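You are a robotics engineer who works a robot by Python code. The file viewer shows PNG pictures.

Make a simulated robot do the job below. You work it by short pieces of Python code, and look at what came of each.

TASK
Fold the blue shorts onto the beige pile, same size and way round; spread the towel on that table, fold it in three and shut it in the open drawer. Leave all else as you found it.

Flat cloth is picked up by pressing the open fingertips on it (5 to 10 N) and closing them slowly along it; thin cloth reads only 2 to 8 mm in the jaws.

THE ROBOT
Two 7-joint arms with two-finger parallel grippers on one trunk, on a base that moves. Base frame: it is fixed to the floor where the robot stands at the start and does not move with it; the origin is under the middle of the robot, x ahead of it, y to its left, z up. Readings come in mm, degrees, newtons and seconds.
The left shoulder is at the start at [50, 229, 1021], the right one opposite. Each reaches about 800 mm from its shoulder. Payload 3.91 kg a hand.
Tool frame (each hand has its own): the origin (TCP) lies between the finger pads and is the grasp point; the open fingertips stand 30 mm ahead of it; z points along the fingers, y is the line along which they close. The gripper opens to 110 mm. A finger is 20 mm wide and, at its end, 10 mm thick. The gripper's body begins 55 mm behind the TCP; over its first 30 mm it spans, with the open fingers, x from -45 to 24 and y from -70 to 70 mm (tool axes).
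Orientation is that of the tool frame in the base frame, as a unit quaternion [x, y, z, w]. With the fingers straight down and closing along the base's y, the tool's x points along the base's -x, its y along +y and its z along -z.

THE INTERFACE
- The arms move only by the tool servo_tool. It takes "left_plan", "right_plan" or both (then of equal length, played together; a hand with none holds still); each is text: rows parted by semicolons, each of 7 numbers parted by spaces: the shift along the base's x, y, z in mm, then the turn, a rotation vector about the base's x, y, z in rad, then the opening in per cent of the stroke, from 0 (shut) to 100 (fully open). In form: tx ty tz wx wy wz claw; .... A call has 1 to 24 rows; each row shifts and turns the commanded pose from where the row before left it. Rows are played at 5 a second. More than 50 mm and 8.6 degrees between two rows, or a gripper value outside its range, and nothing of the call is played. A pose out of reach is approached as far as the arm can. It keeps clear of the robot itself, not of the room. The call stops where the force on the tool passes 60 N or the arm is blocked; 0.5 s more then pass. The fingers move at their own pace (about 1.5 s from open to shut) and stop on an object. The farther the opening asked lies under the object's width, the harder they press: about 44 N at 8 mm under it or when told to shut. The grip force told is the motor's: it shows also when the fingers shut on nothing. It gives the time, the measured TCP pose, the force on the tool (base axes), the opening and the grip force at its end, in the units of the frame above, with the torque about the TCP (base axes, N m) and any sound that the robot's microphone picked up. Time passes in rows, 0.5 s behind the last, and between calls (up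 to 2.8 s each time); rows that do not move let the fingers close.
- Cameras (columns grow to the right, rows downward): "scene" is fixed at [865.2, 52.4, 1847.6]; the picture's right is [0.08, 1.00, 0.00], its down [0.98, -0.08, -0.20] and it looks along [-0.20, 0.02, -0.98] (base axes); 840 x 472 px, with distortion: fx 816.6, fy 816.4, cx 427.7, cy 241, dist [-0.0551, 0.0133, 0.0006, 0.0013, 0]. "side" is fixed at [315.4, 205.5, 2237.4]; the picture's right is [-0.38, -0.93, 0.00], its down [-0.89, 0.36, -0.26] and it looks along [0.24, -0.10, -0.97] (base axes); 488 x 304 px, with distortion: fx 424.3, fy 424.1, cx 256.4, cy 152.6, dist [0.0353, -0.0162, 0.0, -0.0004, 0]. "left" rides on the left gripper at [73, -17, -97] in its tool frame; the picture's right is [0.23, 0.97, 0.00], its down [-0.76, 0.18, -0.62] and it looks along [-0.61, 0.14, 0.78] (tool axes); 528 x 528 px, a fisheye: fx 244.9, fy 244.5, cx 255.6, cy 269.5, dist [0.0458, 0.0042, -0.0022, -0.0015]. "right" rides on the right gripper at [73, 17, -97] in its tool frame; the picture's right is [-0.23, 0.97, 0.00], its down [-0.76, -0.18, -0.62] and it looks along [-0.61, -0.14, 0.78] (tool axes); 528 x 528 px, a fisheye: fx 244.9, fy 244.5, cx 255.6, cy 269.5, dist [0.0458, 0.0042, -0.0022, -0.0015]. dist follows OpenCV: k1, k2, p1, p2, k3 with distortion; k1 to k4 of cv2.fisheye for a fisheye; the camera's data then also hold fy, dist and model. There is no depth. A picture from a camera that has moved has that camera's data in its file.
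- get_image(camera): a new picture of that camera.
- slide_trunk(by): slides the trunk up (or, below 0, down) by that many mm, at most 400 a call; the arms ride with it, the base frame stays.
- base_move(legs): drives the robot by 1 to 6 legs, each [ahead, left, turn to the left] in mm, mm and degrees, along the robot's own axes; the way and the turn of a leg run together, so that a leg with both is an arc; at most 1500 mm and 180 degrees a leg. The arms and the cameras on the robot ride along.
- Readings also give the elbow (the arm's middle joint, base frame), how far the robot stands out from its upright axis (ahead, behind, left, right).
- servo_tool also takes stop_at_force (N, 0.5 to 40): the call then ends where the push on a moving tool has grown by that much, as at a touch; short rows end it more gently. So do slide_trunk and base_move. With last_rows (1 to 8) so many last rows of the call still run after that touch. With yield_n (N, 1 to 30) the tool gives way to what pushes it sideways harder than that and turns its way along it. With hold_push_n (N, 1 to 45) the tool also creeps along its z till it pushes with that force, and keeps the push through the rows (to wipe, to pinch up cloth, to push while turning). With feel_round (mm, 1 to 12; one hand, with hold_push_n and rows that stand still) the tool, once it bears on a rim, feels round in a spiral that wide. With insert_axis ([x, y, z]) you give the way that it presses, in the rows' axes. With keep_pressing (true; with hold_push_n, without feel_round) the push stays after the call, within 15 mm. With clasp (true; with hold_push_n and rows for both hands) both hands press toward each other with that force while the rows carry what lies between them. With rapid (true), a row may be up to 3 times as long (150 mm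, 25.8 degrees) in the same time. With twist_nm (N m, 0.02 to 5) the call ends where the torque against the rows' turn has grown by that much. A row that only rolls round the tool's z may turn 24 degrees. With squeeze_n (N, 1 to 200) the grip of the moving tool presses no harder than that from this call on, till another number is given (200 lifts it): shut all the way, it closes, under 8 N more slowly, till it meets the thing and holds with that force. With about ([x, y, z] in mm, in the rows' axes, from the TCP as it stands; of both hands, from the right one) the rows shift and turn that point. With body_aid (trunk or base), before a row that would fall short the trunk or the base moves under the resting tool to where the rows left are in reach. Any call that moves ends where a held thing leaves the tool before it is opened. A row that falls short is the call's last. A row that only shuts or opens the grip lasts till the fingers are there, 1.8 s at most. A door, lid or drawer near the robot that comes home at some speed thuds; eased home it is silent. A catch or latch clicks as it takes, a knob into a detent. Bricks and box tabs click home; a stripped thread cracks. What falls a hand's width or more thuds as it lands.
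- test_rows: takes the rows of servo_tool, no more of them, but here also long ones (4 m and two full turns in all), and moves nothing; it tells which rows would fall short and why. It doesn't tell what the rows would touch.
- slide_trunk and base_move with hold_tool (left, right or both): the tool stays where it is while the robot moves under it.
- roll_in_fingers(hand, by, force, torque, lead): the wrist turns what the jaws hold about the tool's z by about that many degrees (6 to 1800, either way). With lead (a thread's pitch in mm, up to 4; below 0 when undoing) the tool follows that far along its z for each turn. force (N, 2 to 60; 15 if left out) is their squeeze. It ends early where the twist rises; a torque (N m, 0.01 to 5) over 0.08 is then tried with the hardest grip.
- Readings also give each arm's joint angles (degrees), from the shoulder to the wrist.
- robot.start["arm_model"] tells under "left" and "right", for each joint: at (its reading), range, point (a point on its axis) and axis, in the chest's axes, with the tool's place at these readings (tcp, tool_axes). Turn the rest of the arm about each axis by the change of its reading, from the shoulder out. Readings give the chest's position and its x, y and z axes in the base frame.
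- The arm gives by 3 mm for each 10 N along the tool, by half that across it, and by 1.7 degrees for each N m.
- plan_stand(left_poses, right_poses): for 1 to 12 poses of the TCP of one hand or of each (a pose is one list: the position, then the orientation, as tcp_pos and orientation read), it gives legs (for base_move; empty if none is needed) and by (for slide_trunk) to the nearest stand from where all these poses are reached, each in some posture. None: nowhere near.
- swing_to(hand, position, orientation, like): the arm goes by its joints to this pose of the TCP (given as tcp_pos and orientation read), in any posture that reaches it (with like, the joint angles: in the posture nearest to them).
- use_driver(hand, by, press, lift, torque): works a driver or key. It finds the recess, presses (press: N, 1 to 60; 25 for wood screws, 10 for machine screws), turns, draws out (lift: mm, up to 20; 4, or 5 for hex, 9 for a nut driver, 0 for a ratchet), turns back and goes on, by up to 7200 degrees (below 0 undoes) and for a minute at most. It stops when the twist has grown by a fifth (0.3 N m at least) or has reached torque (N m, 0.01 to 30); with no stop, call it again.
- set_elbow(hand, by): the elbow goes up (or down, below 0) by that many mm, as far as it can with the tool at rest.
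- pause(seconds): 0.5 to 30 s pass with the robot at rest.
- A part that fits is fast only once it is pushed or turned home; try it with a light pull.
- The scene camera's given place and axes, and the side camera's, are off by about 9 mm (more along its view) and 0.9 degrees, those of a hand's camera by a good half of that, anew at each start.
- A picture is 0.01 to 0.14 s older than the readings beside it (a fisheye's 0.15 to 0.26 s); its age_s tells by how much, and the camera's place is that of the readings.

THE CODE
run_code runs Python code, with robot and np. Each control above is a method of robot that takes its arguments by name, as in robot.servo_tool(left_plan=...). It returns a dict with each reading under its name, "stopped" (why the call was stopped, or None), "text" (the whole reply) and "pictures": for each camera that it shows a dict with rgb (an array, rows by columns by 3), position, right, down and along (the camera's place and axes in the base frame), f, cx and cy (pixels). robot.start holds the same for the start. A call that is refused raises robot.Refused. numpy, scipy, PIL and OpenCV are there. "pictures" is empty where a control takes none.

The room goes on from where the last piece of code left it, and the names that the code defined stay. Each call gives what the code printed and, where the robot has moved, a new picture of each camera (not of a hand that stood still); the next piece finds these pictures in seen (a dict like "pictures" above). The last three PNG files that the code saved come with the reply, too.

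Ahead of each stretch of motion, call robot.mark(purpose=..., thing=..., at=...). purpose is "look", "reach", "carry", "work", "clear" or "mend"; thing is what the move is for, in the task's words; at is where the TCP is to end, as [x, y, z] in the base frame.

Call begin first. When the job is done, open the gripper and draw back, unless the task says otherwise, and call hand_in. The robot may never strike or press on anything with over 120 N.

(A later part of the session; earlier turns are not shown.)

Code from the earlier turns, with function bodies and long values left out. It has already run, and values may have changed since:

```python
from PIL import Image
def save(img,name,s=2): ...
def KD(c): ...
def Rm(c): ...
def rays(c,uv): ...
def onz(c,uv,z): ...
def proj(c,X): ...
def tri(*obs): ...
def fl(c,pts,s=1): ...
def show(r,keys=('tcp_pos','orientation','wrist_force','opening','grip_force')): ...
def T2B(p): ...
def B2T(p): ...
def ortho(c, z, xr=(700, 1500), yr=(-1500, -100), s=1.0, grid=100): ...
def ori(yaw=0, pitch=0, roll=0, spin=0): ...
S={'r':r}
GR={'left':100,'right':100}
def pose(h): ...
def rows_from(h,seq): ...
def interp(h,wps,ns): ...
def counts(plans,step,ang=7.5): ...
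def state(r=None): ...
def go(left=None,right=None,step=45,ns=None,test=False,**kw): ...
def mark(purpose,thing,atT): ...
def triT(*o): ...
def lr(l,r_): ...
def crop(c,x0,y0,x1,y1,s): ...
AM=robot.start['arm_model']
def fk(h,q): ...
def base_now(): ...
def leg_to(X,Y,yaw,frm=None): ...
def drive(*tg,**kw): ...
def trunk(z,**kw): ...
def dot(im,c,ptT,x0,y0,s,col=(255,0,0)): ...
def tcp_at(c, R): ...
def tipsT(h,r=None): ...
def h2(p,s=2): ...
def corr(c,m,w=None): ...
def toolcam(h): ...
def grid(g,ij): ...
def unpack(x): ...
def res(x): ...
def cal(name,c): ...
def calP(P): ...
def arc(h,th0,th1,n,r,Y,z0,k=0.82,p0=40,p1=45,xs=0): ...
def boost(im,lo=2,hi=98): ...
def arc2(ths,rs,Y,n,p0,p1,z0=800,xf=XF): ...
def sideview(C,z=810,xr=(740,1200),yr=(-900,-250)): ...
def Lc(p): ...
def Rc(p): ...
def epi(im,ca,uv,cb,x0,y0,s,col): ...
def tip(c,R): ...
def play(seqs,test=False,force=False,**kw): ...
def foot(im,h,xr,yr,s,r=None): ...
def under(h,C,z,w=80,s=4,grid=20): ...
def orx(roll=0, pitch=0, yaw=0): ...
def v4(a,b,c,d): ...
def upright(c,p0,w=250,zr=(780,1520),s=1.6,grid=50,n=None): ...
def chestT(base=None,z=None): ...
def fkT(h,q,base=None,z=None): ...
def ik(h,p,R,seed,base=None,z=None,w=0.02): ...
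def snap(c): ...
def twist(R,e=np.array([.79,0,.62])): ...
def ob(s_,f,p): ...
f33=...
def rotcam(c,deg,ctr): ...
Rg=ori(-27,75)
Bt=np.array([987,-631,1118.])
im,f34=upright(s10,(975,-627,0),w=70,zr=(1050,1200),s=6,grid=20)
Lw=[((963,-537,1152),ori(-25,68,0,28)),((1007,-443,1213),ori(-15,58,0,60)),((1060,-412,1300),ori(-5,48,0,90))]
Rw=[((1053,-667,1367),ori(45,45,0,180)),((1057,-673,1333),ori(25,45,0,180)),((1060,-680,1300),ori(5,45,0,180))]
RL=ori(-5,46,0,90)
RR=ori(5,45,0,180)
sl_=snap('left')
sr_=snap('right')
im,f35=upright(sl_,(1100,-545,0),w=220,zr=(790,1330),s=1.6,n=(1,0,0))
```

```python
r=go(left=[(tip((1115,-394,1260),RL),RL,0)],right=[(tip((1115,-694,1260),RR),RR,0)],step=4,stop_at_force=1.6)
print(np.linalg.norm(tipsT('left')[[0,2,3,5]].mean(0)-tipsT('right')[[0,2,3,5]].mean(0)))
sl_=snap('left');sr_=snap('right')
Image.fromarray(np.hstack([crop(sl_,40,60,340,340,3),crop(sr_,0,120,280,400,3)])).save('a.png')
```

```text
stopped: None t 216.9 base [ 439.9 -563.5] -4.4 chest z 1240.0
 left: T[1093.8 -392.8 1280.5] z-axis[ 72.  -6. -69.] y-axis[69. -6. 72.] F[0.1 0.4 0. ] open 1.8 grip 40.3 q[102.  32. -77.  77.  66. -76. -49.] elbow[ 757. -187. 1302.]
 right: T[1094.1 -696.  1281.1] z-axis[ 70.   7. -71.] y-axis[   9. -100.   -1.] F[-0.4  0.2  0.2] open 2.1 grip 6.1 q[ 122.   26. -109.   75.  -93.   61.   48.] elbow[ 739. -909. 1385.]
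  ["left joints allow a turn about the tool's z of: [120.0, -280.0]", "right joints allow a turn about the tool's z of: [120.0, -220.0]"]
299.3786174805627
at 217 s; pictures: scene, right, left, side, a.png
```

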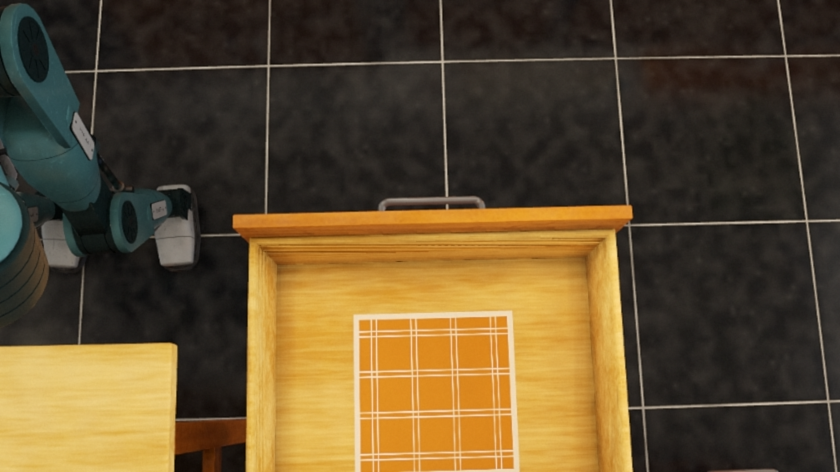

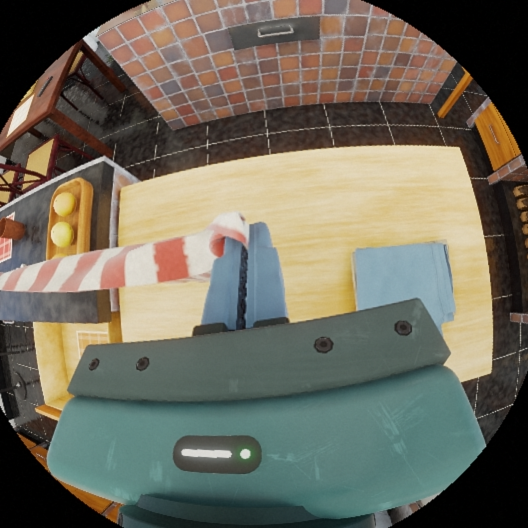

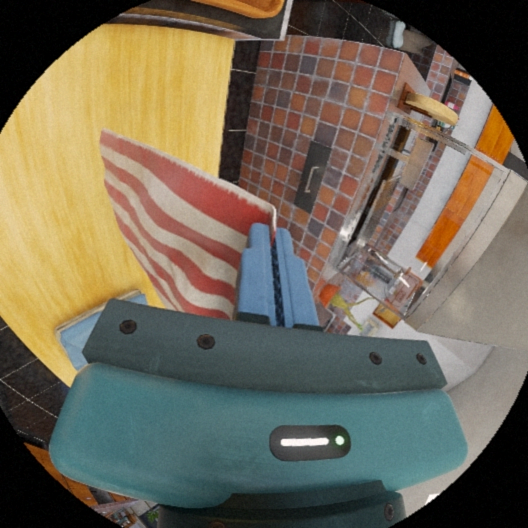

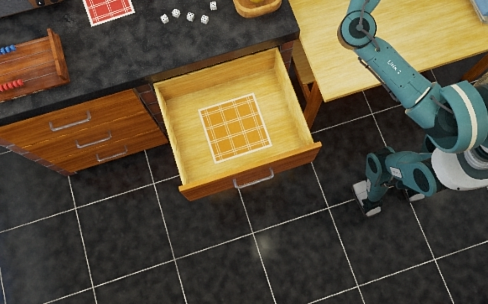

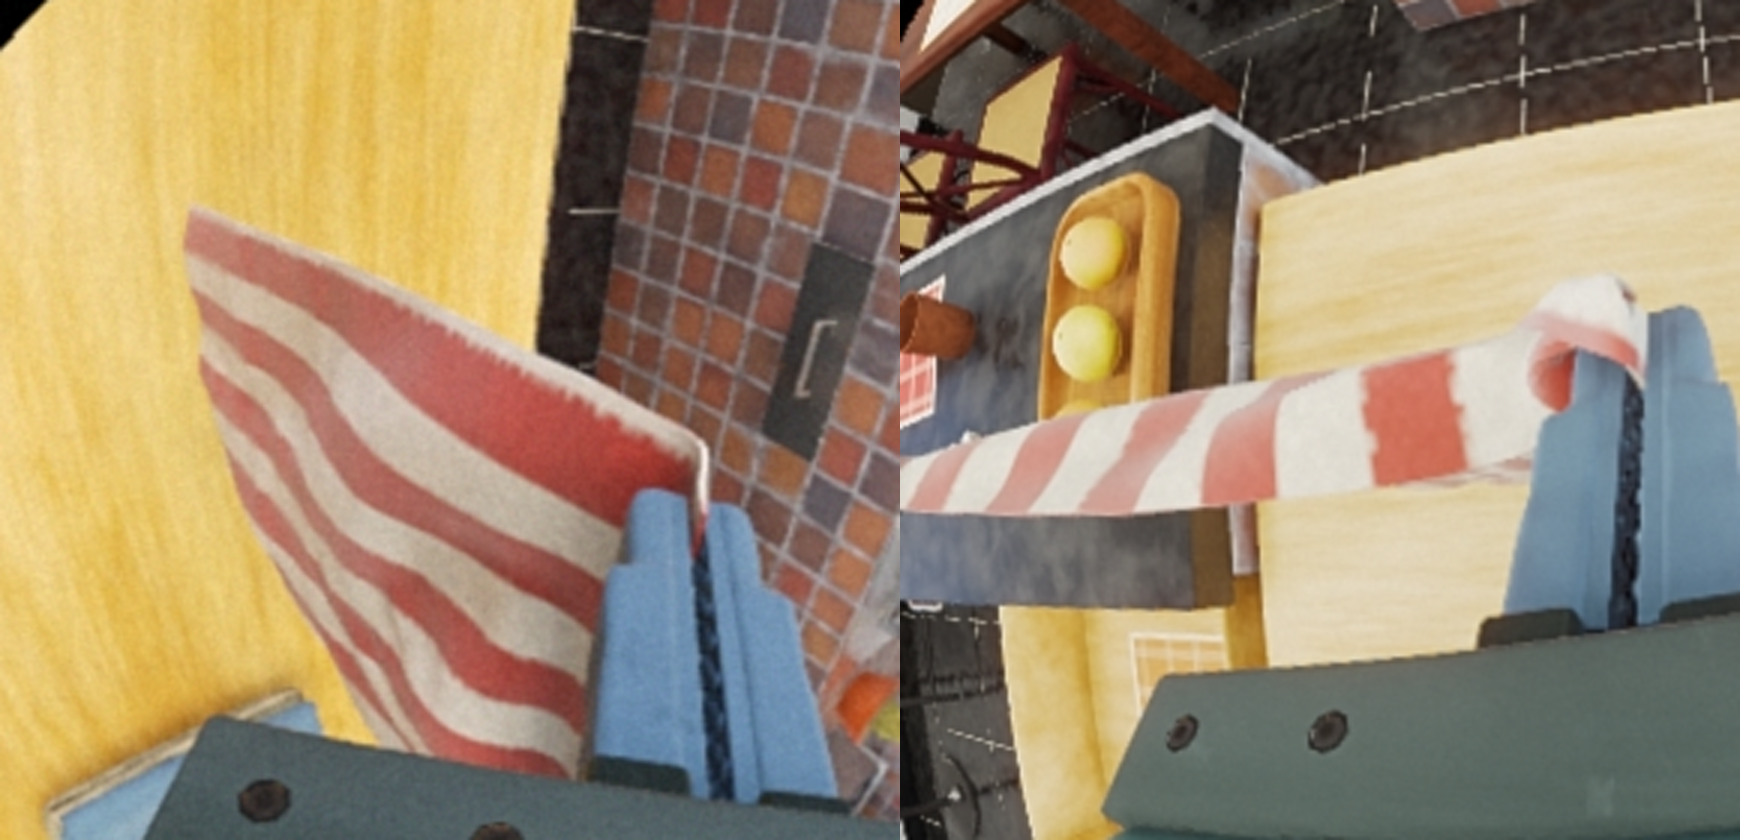

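```python
r=go(left=[(tip((1128,-381,1255),RL),RL,0)],right=[(tip((1128,-707,1255),RR),RR,0)],step=3,stop_at_force=1.2)
print(np.linalg.norm(tipsT('left')[[0,2,3,5]].mean(0)-tipsT('right')[[0,2,3,5]].mean(0)))
sl_=snap('left');sr_=snap('right')
Image.fromarray(np.hstack([crop(sl_,40,60,340,340,3),crop(sr_,0,120,280,400,3)])).save('a.png')
```

```text
stopped: stopped in row 7 (right hand): the force on the tool changed by as much as was asked; the commanded pose now lies on the row's line, as far along as the tool got t 219.9 base [ 439.9 -563.5] -4.4 chest z 1240.0
 left: T[1105.8 -379.7 1275.7] z-axis[ 72.  -7. -70.] y-axis[69. -6. 72.] F[ 0.1 -0.5  0. ] open 1.8 grip 40.7 q[101.  32. -76.  74.  66. -74. -52.] elbow[ 756. -186. 1298.]
 right: T[1105.3 -708.4 1275.9] z-axis[ 70.   6. -71.] y-axis[   9. -100.    0.] F[-0.6  1.  -0.2] open 2.1 grip 6.1 q[ 120.   26. -109.   72.  -93.   60.   45.] elbow[ 741. -910. 1379.]
  ["left joints allow a turn about the tool's z of: [120.0, -280.0]", "right joints allow a turn about the tool's z of: [130.0, -210.0]", "stopped in row 7 (right hand): the force on the tool changed by as much as was asked; the commanded pose now lies on the row's line, as far along as the tool got"]
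324.89634448808715
at 220 s; pictures: scene, right, left, side, a.png
```

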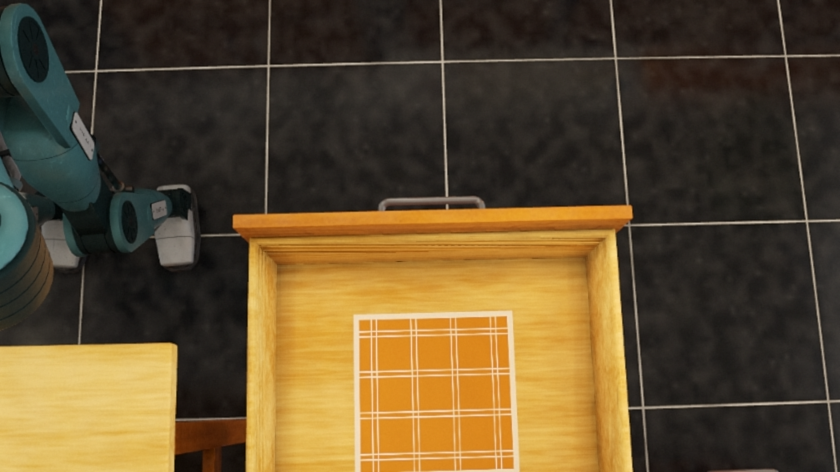

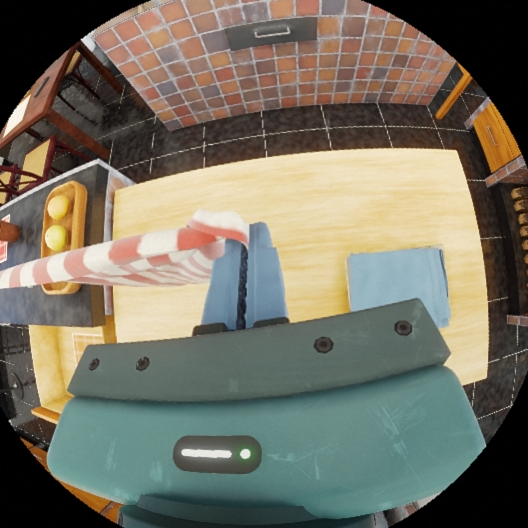

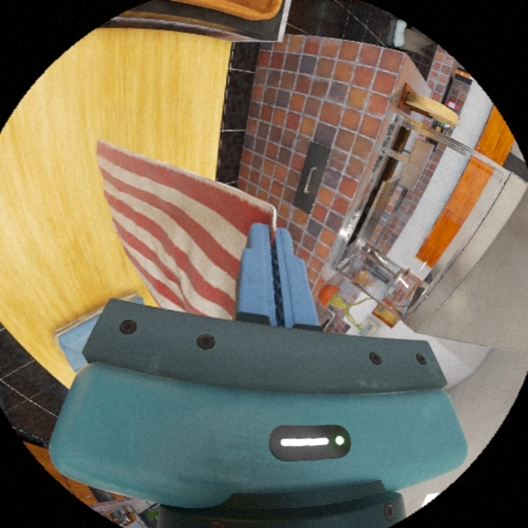

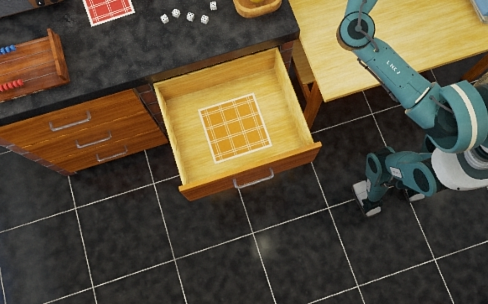

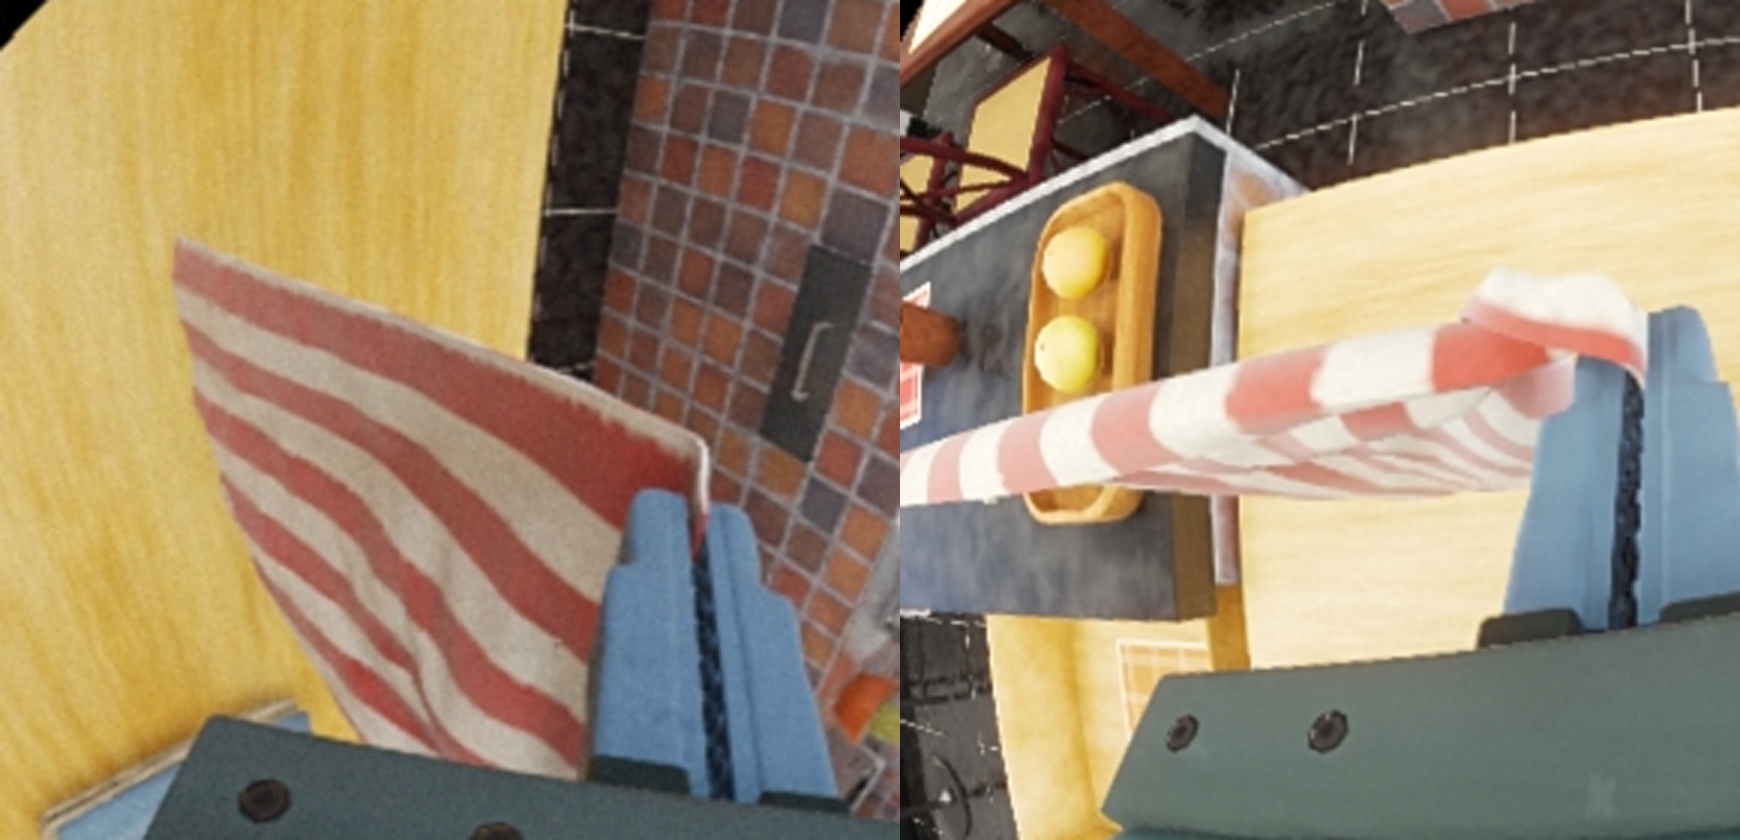

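```python
RR=ori(5,45,0,90)
r=go(right=[(tip((1128,-703,1255),RR),RR,0)],step=10)
robot.pause(seconds=1)
sl_=snap('left');sr_=snap('right')
Image.fromarray(np.hstack([crop(sl_,40,60,340,340,3),crop(sr_,100,20,380,300,3)])).save('a.png')
```

```text
stopped: None t 224.8 base [ 439.9 -563.5] -4.4 chest z 1240.4
 left: T[1105.8 -379.7 1276. ] z-axis[ 72.  -7. -70.] y-axis[69. -6. 72.] F[0.1 0.2 0. ] open 1.8 grip 40.4 q[101.  32. -76.  74.  66. -74. -52.] elbow[ 756. -186. 1298.]
 right: T[1107.  -704.2 1276.7] z-axis[ 70.   6. -71.] y-axis[71.  6. 71.] F[-0.   0.7 -0.1] open 2.1 grip 5.7 q[ 121.   25. -109.   71.  -92.   59.  -45.] elbow[ 741. -906. 1382.]
  ["right joints allow a turn about the tool's z of: [210.0, -120.0]"]
at 227 s; pictures: scene, right, side, a.png
```

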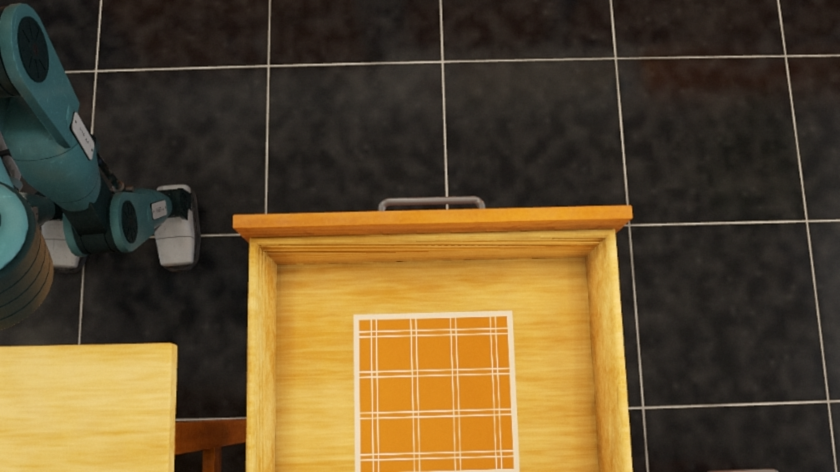

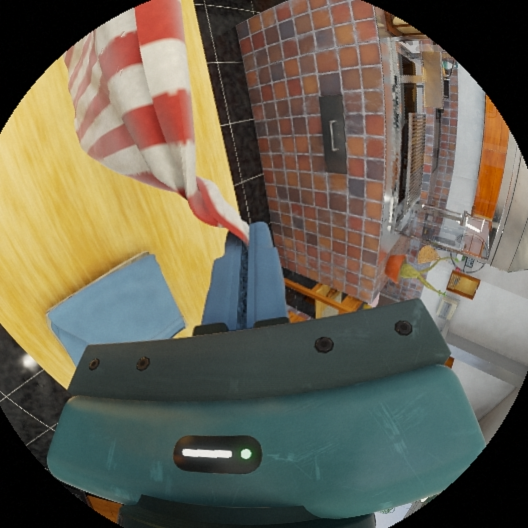

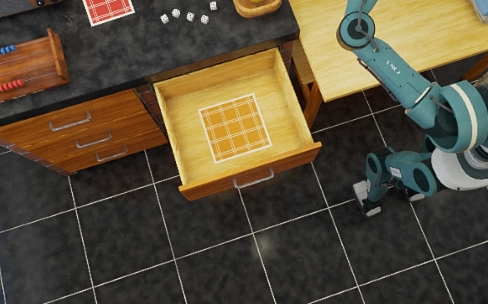

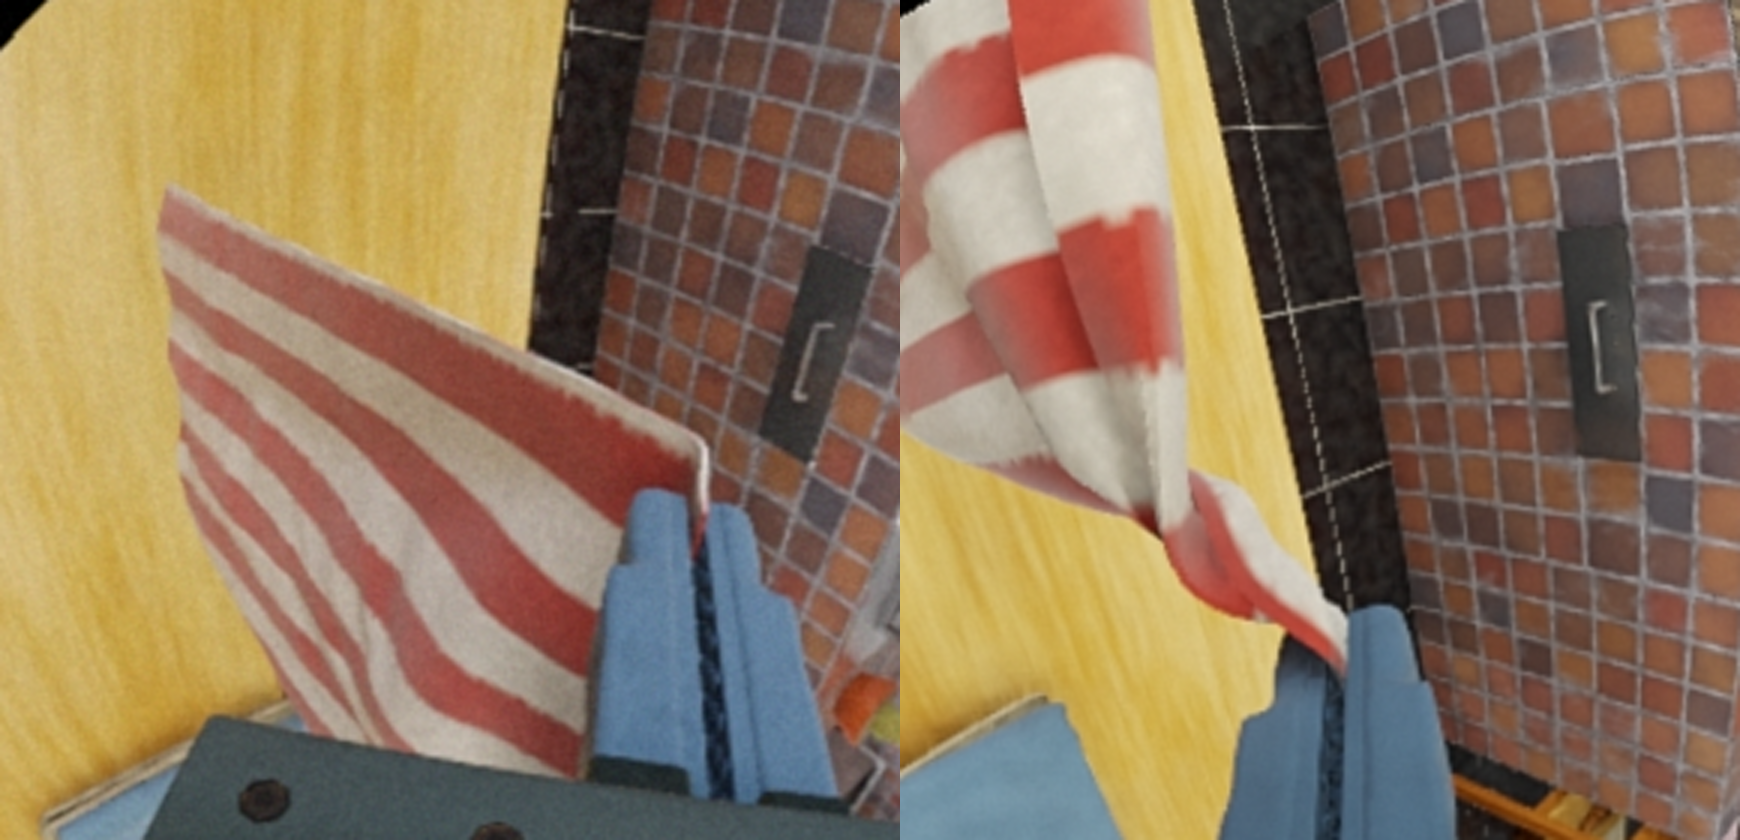

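```python
import inspect
state()
```

```text
stopped: None t 224.8 base [ 439.9 -563.5] -4.4 chest z 1240.4
 left: T[1105.8 -379.7 1276. ] z-axis[ 72.  -7. -70.] y-axis[69. -6. 72.] F[0.1 0.2 0. ] open 1.8 grip 40.4 q[101.  32. -76.  74.  66. -74. -52.] elbow[ 756. -186. 1298.]
 right: T[1107.  -704.2 1276.7] z-axis[ 70.   6. -71.] y-axis[71.  6. 71.] F[-0.   0.7 -0.1] open 2.1 grip 5.7 q[ 121.   25. -109.   71.  -92.   59.  -45.] elbow[ 741. -906. 1382.]
  ["right joints allow a turn about the tool's z of: [210.0, -120.0]"]
at 227 s; pictures: none, as the robot has not moved
```

```python
C={k:snap(k) for k in ('scene','side','left','right')}
Image.fromarray(C['scene']['rgb']).save('a.png')
Image.fromarray(np.hstack([C['left']['rgb'],C['right']['rgb']])).resize((1584,792),Image.BICUBIC).save('b.png')
Image.fromarray(C['side']['rgb']).resize((976,608),Image.BICUBIC).save('c.png')
```

```text
at 227 s; pictures: a.png, b.png, c.png
```

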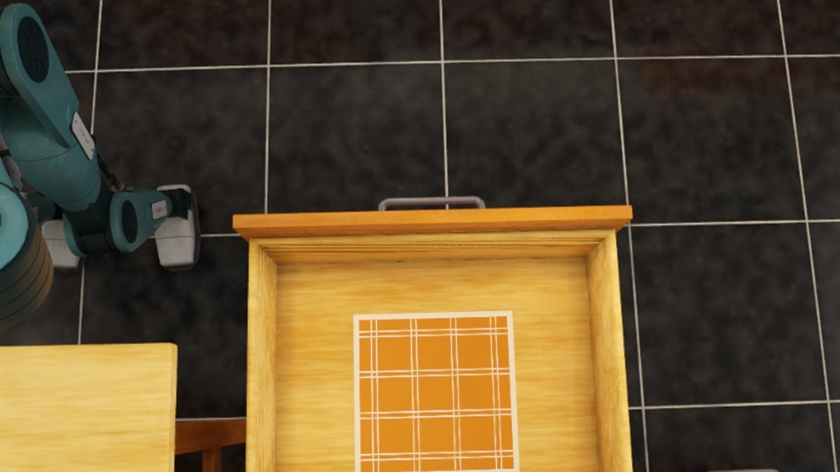

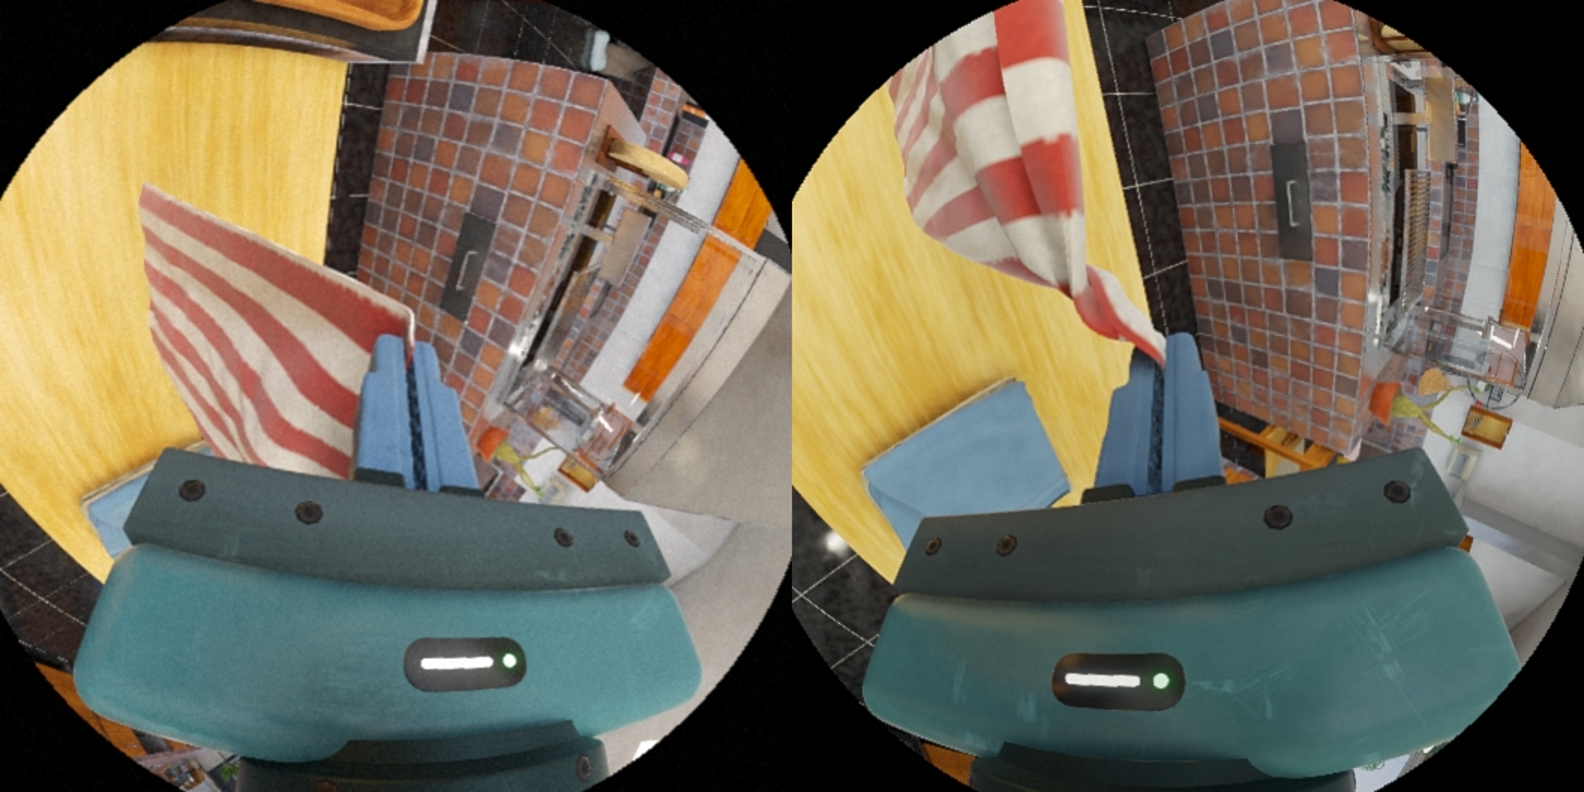

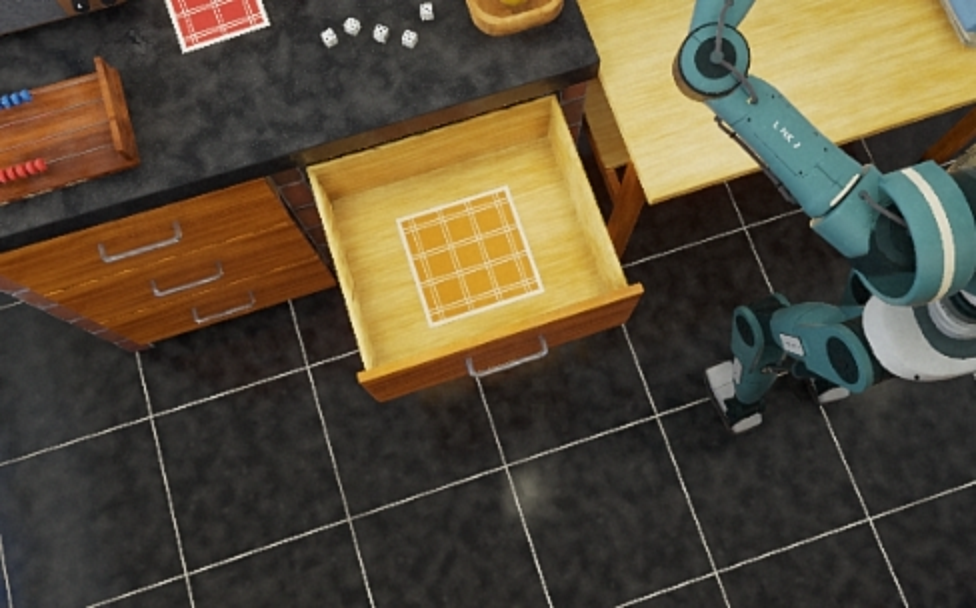

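```python
Image.fromarray(crop(C['right'],50,0,310,290,4)).save('a.png')
Image.fromarray(crop(C['left'],70,100,330,340,4)).save('b.png')
im,f=upright(C['right'],(1128,-600,0),w=260,zr=(800,1330),s=2,n=(1,0,0));Image.fromarray(im).save('c.png')
print(B2T(C['right']['position']),B2T(C['left']['position']))
```

```text
[1049.3 -636.2 1358. ] [1026.6 -294.7 1327.2]
at 227 s; pictures: a.png, b.png, c.png
```

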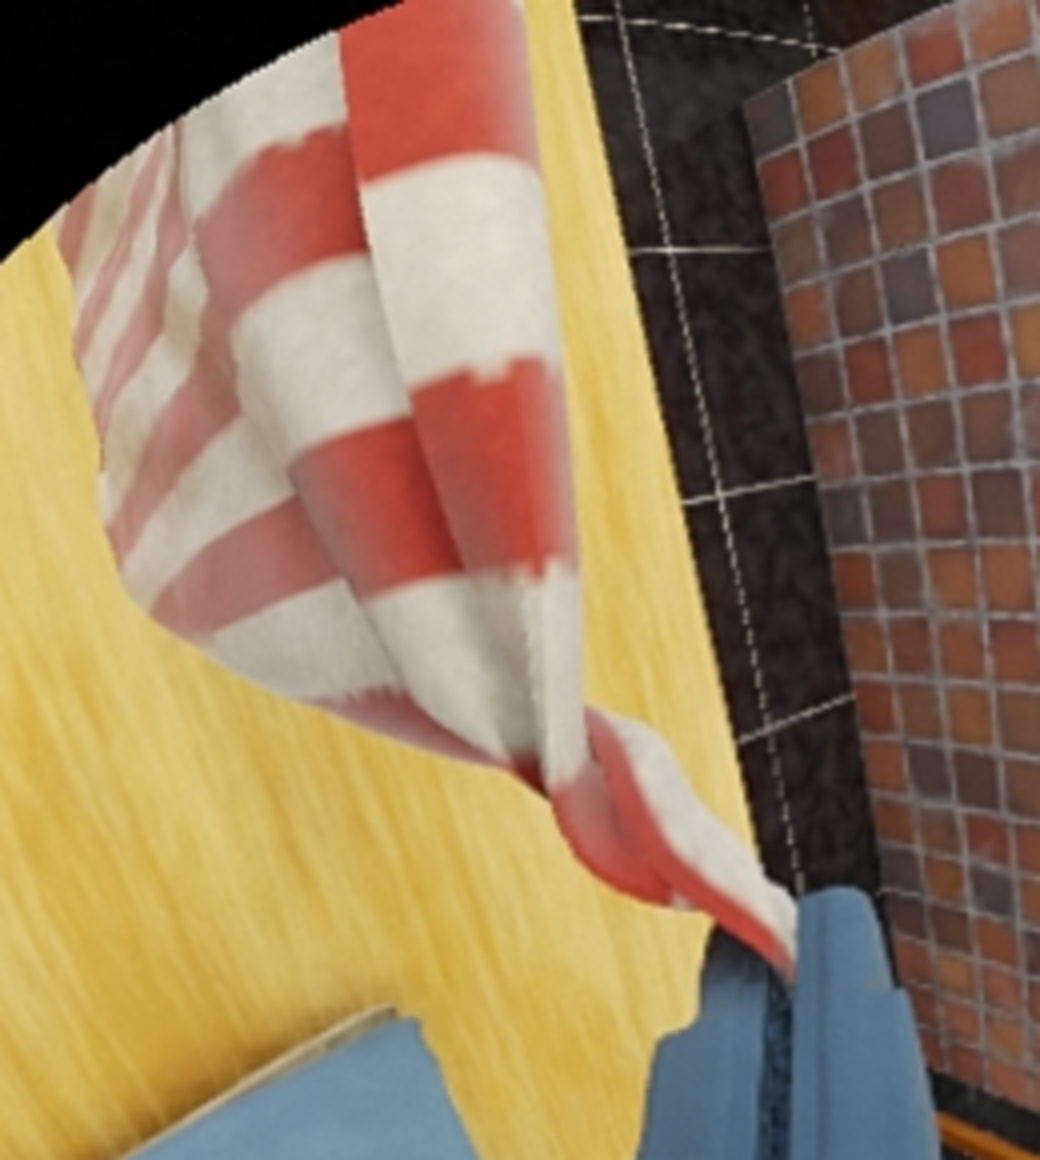

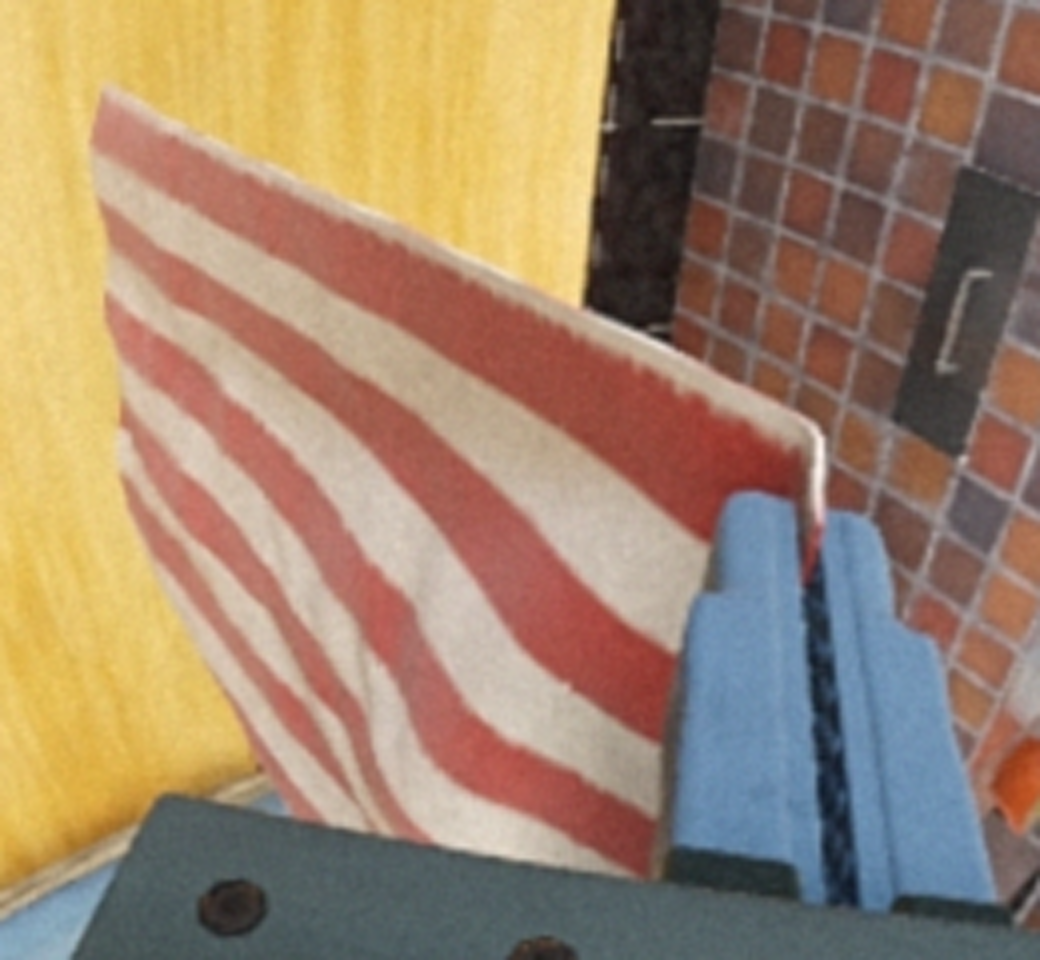

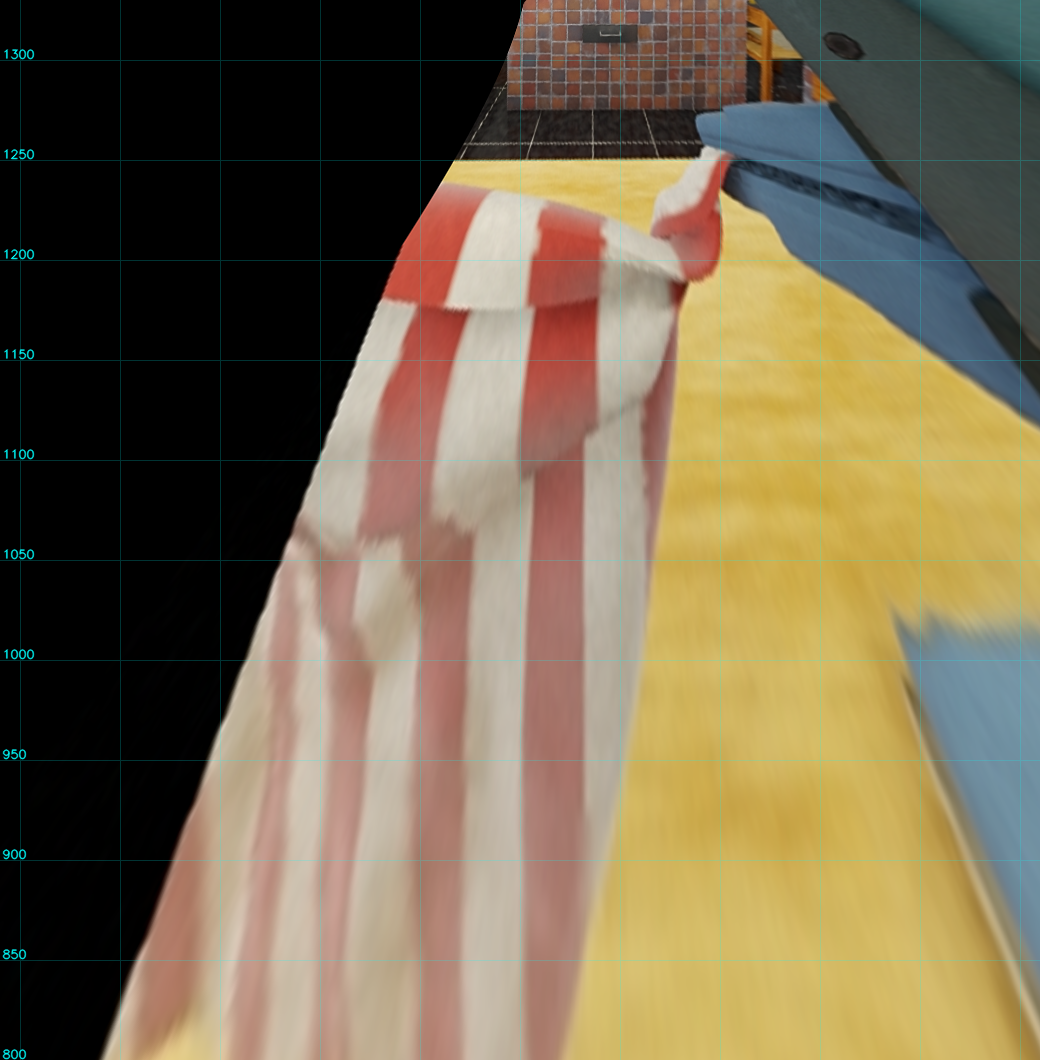

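```python
def W(x,z,p,yl=-381,yr=-703):
    a=ori(-5,p,0,90);b=ori(5,p,0,90)
    return (tip((x,yl,z),a),a,None),(tip((x,yr,z),b),b,None)
def pl(pts):
    L=[];R=[]
    for q in pts:
        a,b=W(*q);L.append(a);R.append(b)
    return L,R
for xf,pf in ((1250,55),(1270,60),(1290,65)):
  for pe in (45,60,70):
    L,R=pl([(xf,1235,pf),(xf-15,1185,pf),(1020,985,50),(850,835,pe),(815,812,pe)])
    print(xf,pf,pe);t=go(left=L,right=R,test=True)
print(S['r']['chest position'],GR)
```

```text
1250 55 45
TEST: right hand would fall short: row 15, 16, 17, 18 (row 15: joint 3, 5 at its end (1 is at the shoulder); short by 22.0 mm and 0.0 degrees; another posture of the arm reaches the last pose; with body_aid the robot looks for a place from which the rows are in reach)
1250 55 60
TEST: right hand would fall short: row 14, 15, 16, 17, 18, 19 (row 14: joint 5 at its end (1 is at the shoulder); short by 21.0 mm and 1.0 degrees; another posture of the arm reaches the last pose; with body_aid the robot looks for a place from which the rows are in reach)
1250 55 70
TEST: right hand would fall short: row 14, 15, 16, 17, 18, 19 (row 14: joint 5 at its end (1 is at the shoulder); short by 36.0 mm and 3.0 degrees; another posture of the arm reaches the last pose; with body_aid the robot looks for a place from which the rows are in reach)
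1270 60 45
TEST: right hand would fall short: row 16, 17, 18, 19 (row 16: joint 3, 5 at its end (1 is at the shoulder); short by 23.0 mm and 0.0 degrees; another posture of the arm reaches the last pose; with body_aid the robot looks for a place from which the rows are in reach)
1270 60 60
TEST: right hand would fall short: row 15, 16, 17, 18, 19, 20 (row 15: joint 5 at its end (1 is at the shoulder); short by 21.0 mm and 1.0 degrees; another posture of the arm reaches the last pose; with body_aid the robot looks for a place from which the rows are in reach)
1270 60 70
TEST: right hand would fall short: row 15, 16, 17, 18, 19, 20 (row 15: joint 5 at its end (1 is at the shoulder); short by 36.0 mm and 3.0 degrees; another posture of the arm reaches the last pose; with body_aid the robot looks for a place from which the rows are in reach)
1290 65 45
TEST: right hand would fall short: row 17, 18, 19, 20 (row 17: joint 3, 5 at its end (1 is at the shoulder); short by 23.0 mm and 0.0 degrees; another posture of the arm reaches the last pose; with body_aid the robot looks for a place from which the rows are in reach)
1290 65 60
TEST: right hand would fall short: row 16, 17, 18, 19, 20, 21 (row 16: joint 5 at its end (1 is at the shoulder); short by 21.0 mm and 1.0 degrees; another posture of the arm reaches the last pose; with body_aid the robot looks for a place from which the rows are in reach)
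1290 65 70
TEST: right hand would fall short: row 16, 17, 18, 19, 20, 21 (row 16: joint 5 at its end (1 is at the shoulder); short by 36.0 mm and 3.0 degrees; another posture of the arm reaches the last pose; with body_aid the robot looks for a place from which the rows are in reach)
[400.0, -591.6, 1240.4] {'left': 0.0, 'right': 0.0}
at 227 s; pictures: scene, side
```

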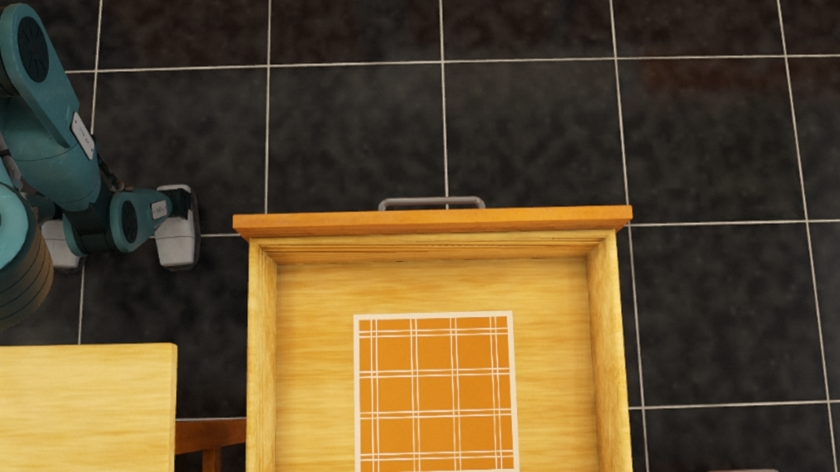

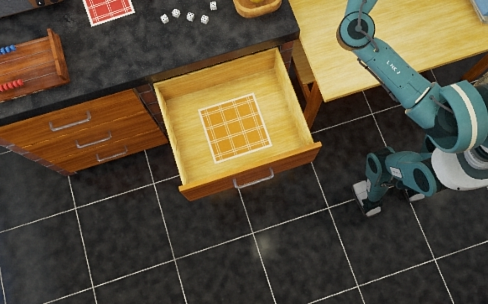

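```python
print(AM['right']['range'],AM['left']['range'])
def W2(x,z,p,spr=90,yawr=5,pr=None,yl=-381,yr=-703):
    a=ori(-5,p,0,90);b=ori(yawr,p if pr is None else pr,0,spr)
    return (tip((x,yl,z),a),a,None),(tip((x,yr,z),b),b,None)
def pl(pts):
    L=[];R=[]
    for q in pts:
        a,b=W2(*q);L.append(a);R.append(b)
    return L,R
import io,contextlib
def tst(**k):
    s=io.StringIO()
    with contextlib.redirect_stdout(s): t=go(test=True,**k)
    return t['text'][:200]
for sp,yw,pe in ((90,5,30),(90,25,45),(45,5,45),(0,5,45),(60,20,45),(0,20,50),(45,20,55)):
    L,R=pl([(1270,1235,60),(1255,1185,60),(1020,985,50,(90+sp)/2,(5+yw)/2),(850,835,pe,sp,yw),(815,812,pe,sp,yw)])
    print(sp,yw,pe,tst(left=L,right=R))
```

```text
[[-66.0, 170.0], [-23.0, 147.0], [-147.0, 147.0], [2.0, 144.0], [-164.0, 164.0], [-115.0, 115.0], [-172.0, 172.0]] [[-66.0, 170.0], [-23.0, 147.0], [-147.0, 147.0], [2.0, 144.0], [-164.0, 164.0], [-115.0, 115.0], [-172.0, 172.0]]
90 5 30 every row is in reach
90 25 45 right hand would fall short: row 17, 18, 19 (row 17: joint 5 at its end (1 is at the shoulder); short by 42.0 mm and 2.0 degrees; another posture of the arm reaches the last pose; with body_aid the ro
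45 5 45 right hand would fall short: row 16, 17, 18, 19 (row 16: joint 3, 5 at its end (1 is at the shoulder); short by 24.0 mm and 2.0 degrees; another posture of the arm reaches the last pose; with body_aid
0 5 45 right hand would fall short: row 17, 18, 19, 20, 21 (row 17: joint 3, 5 at its end (1 is at the shoulder); short by 22.0 mm and 4.0 degrees; another posture of the arm reaches the last pose; with body
60 20 45 right hand would fall short: row 16, 17, 18, 19 (row 16: joint 5 at its end (1 is at the shoulder); short by 34.0 mm and 3.0 degrees; another posture of the arm reaches the last pose; with body_aid th
0 20 50 right hand would fall short: row 16, 17, 18, 19, 20, 21 (row 16: joint 5 at its end (1 is at the shoulder); short by 30.0 mm and 7.0 degrees; another posture of the arm reaches the last pose; with bod
45 20 55 right hand would fall short: row 15, 16, 17, 18, 19, 20 (row 15: joint 5 at its end (1 is at the shoulder); short by 16.0 mm and 2.0 degrees; another posture of the arm reaches the last pose; with bod
at 227 s; pictures: scene, side
```

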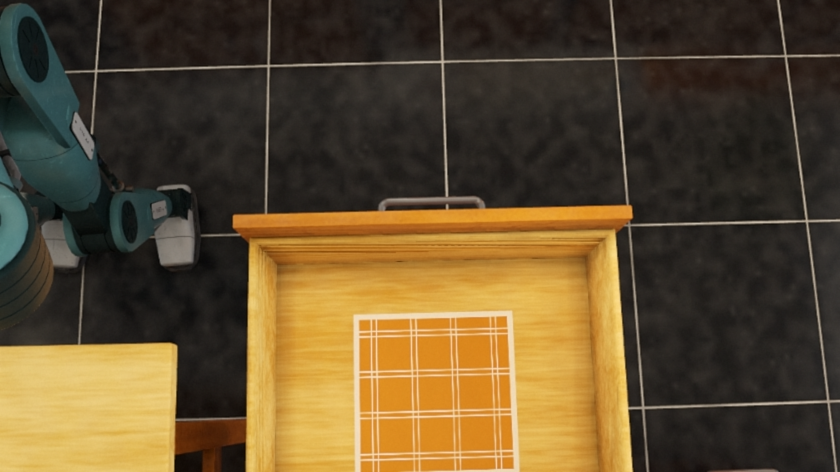

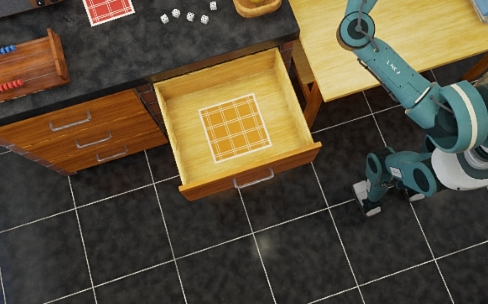

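```python
mark('carry','towel',(800,-540,840))
L,R=pl([(1270,1238,58),(1258,1190,58),(1040,1005,50,90,5,42),(900,880,52,90,5,32)])
r=go(left=L,right=R,step=36)
```

```text
stopped: None t 231.4 base [ 439.9 -563.5] -4.4 chest z 1238.0
 left: T[ 875.3 -379.5  898.6] z-axis[ 78.  -6. -62.] y-axis[62. -6. 78.] F[0.2 0.4 0.2] open 1.8 grip 41.0 q[ 51.  54. -94. 123.  -5. -65.   1.] elbow[ 642.  -95. 1112.]
 right: T[ 882.9 -704.3  905.5] z-axis[ 53.   5. -85.] y-axis[84.  7. 53.] F[-0.4  0.2  0.3] open 2.1 grip 5.2 q[  90.   37. -126.  118. -146.   59.   11.] elbow[ 747. -966. 1227.]
  ["left joints allow a turn about the tool's z of: [210.0, -260.0]", "right joints allow a turn about the tool's z of: [210.0, -200.0]"]
at 232 s; pictures: scene, right, left, side
```

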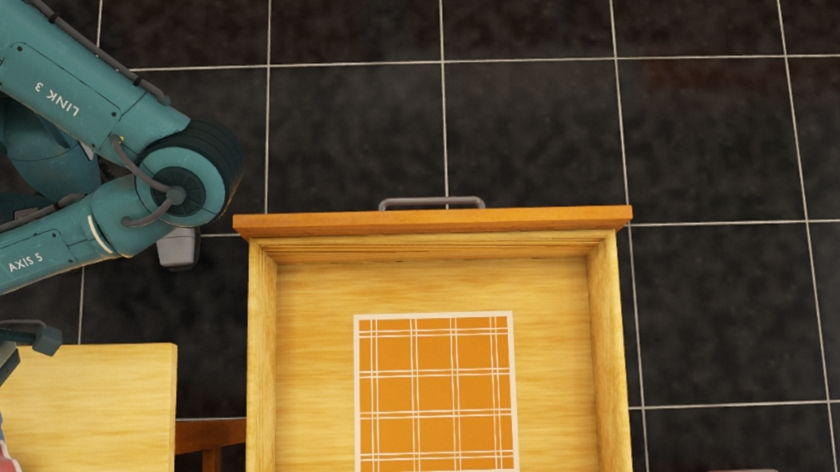

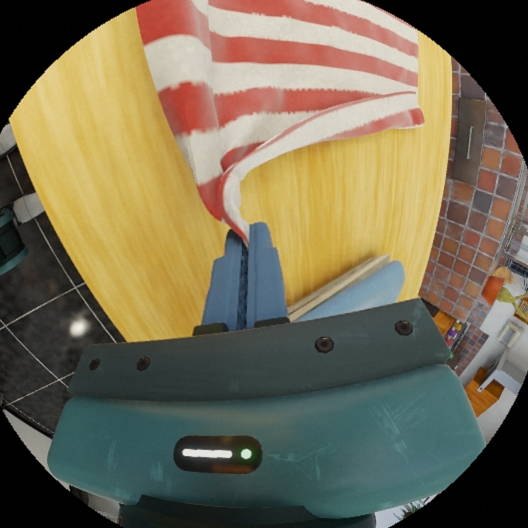

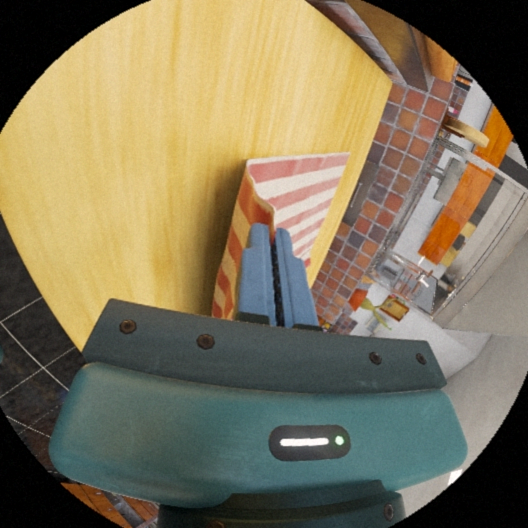

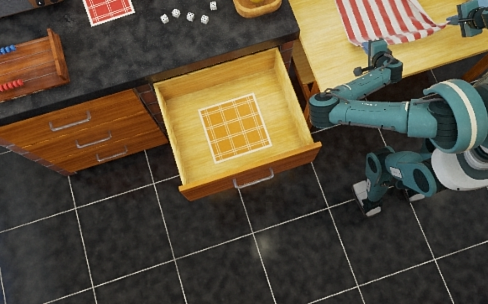

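```python
C=calP(seen)
Image.fromarray(ortho(C['right'],797,xr=(760,1400),yr=(-900,-280),s=1.6,grid=50)).save('a.png')
Image.fromarray(crop(C['right'],130,0,440,280,3.5)).save('b.png')
Image.fromarray(np.hstack([ortho(C['left'],797,xr=(760,1400),yr=(-900,-280),s=1.2,grid=50),ortho(C['side'],797,xr=(760,1400),yr=(-900,-280),s=1.2,grid=50)])).save('c.png')
```

```text
at 232 s; pictures: a.png, b.png, c.png
```

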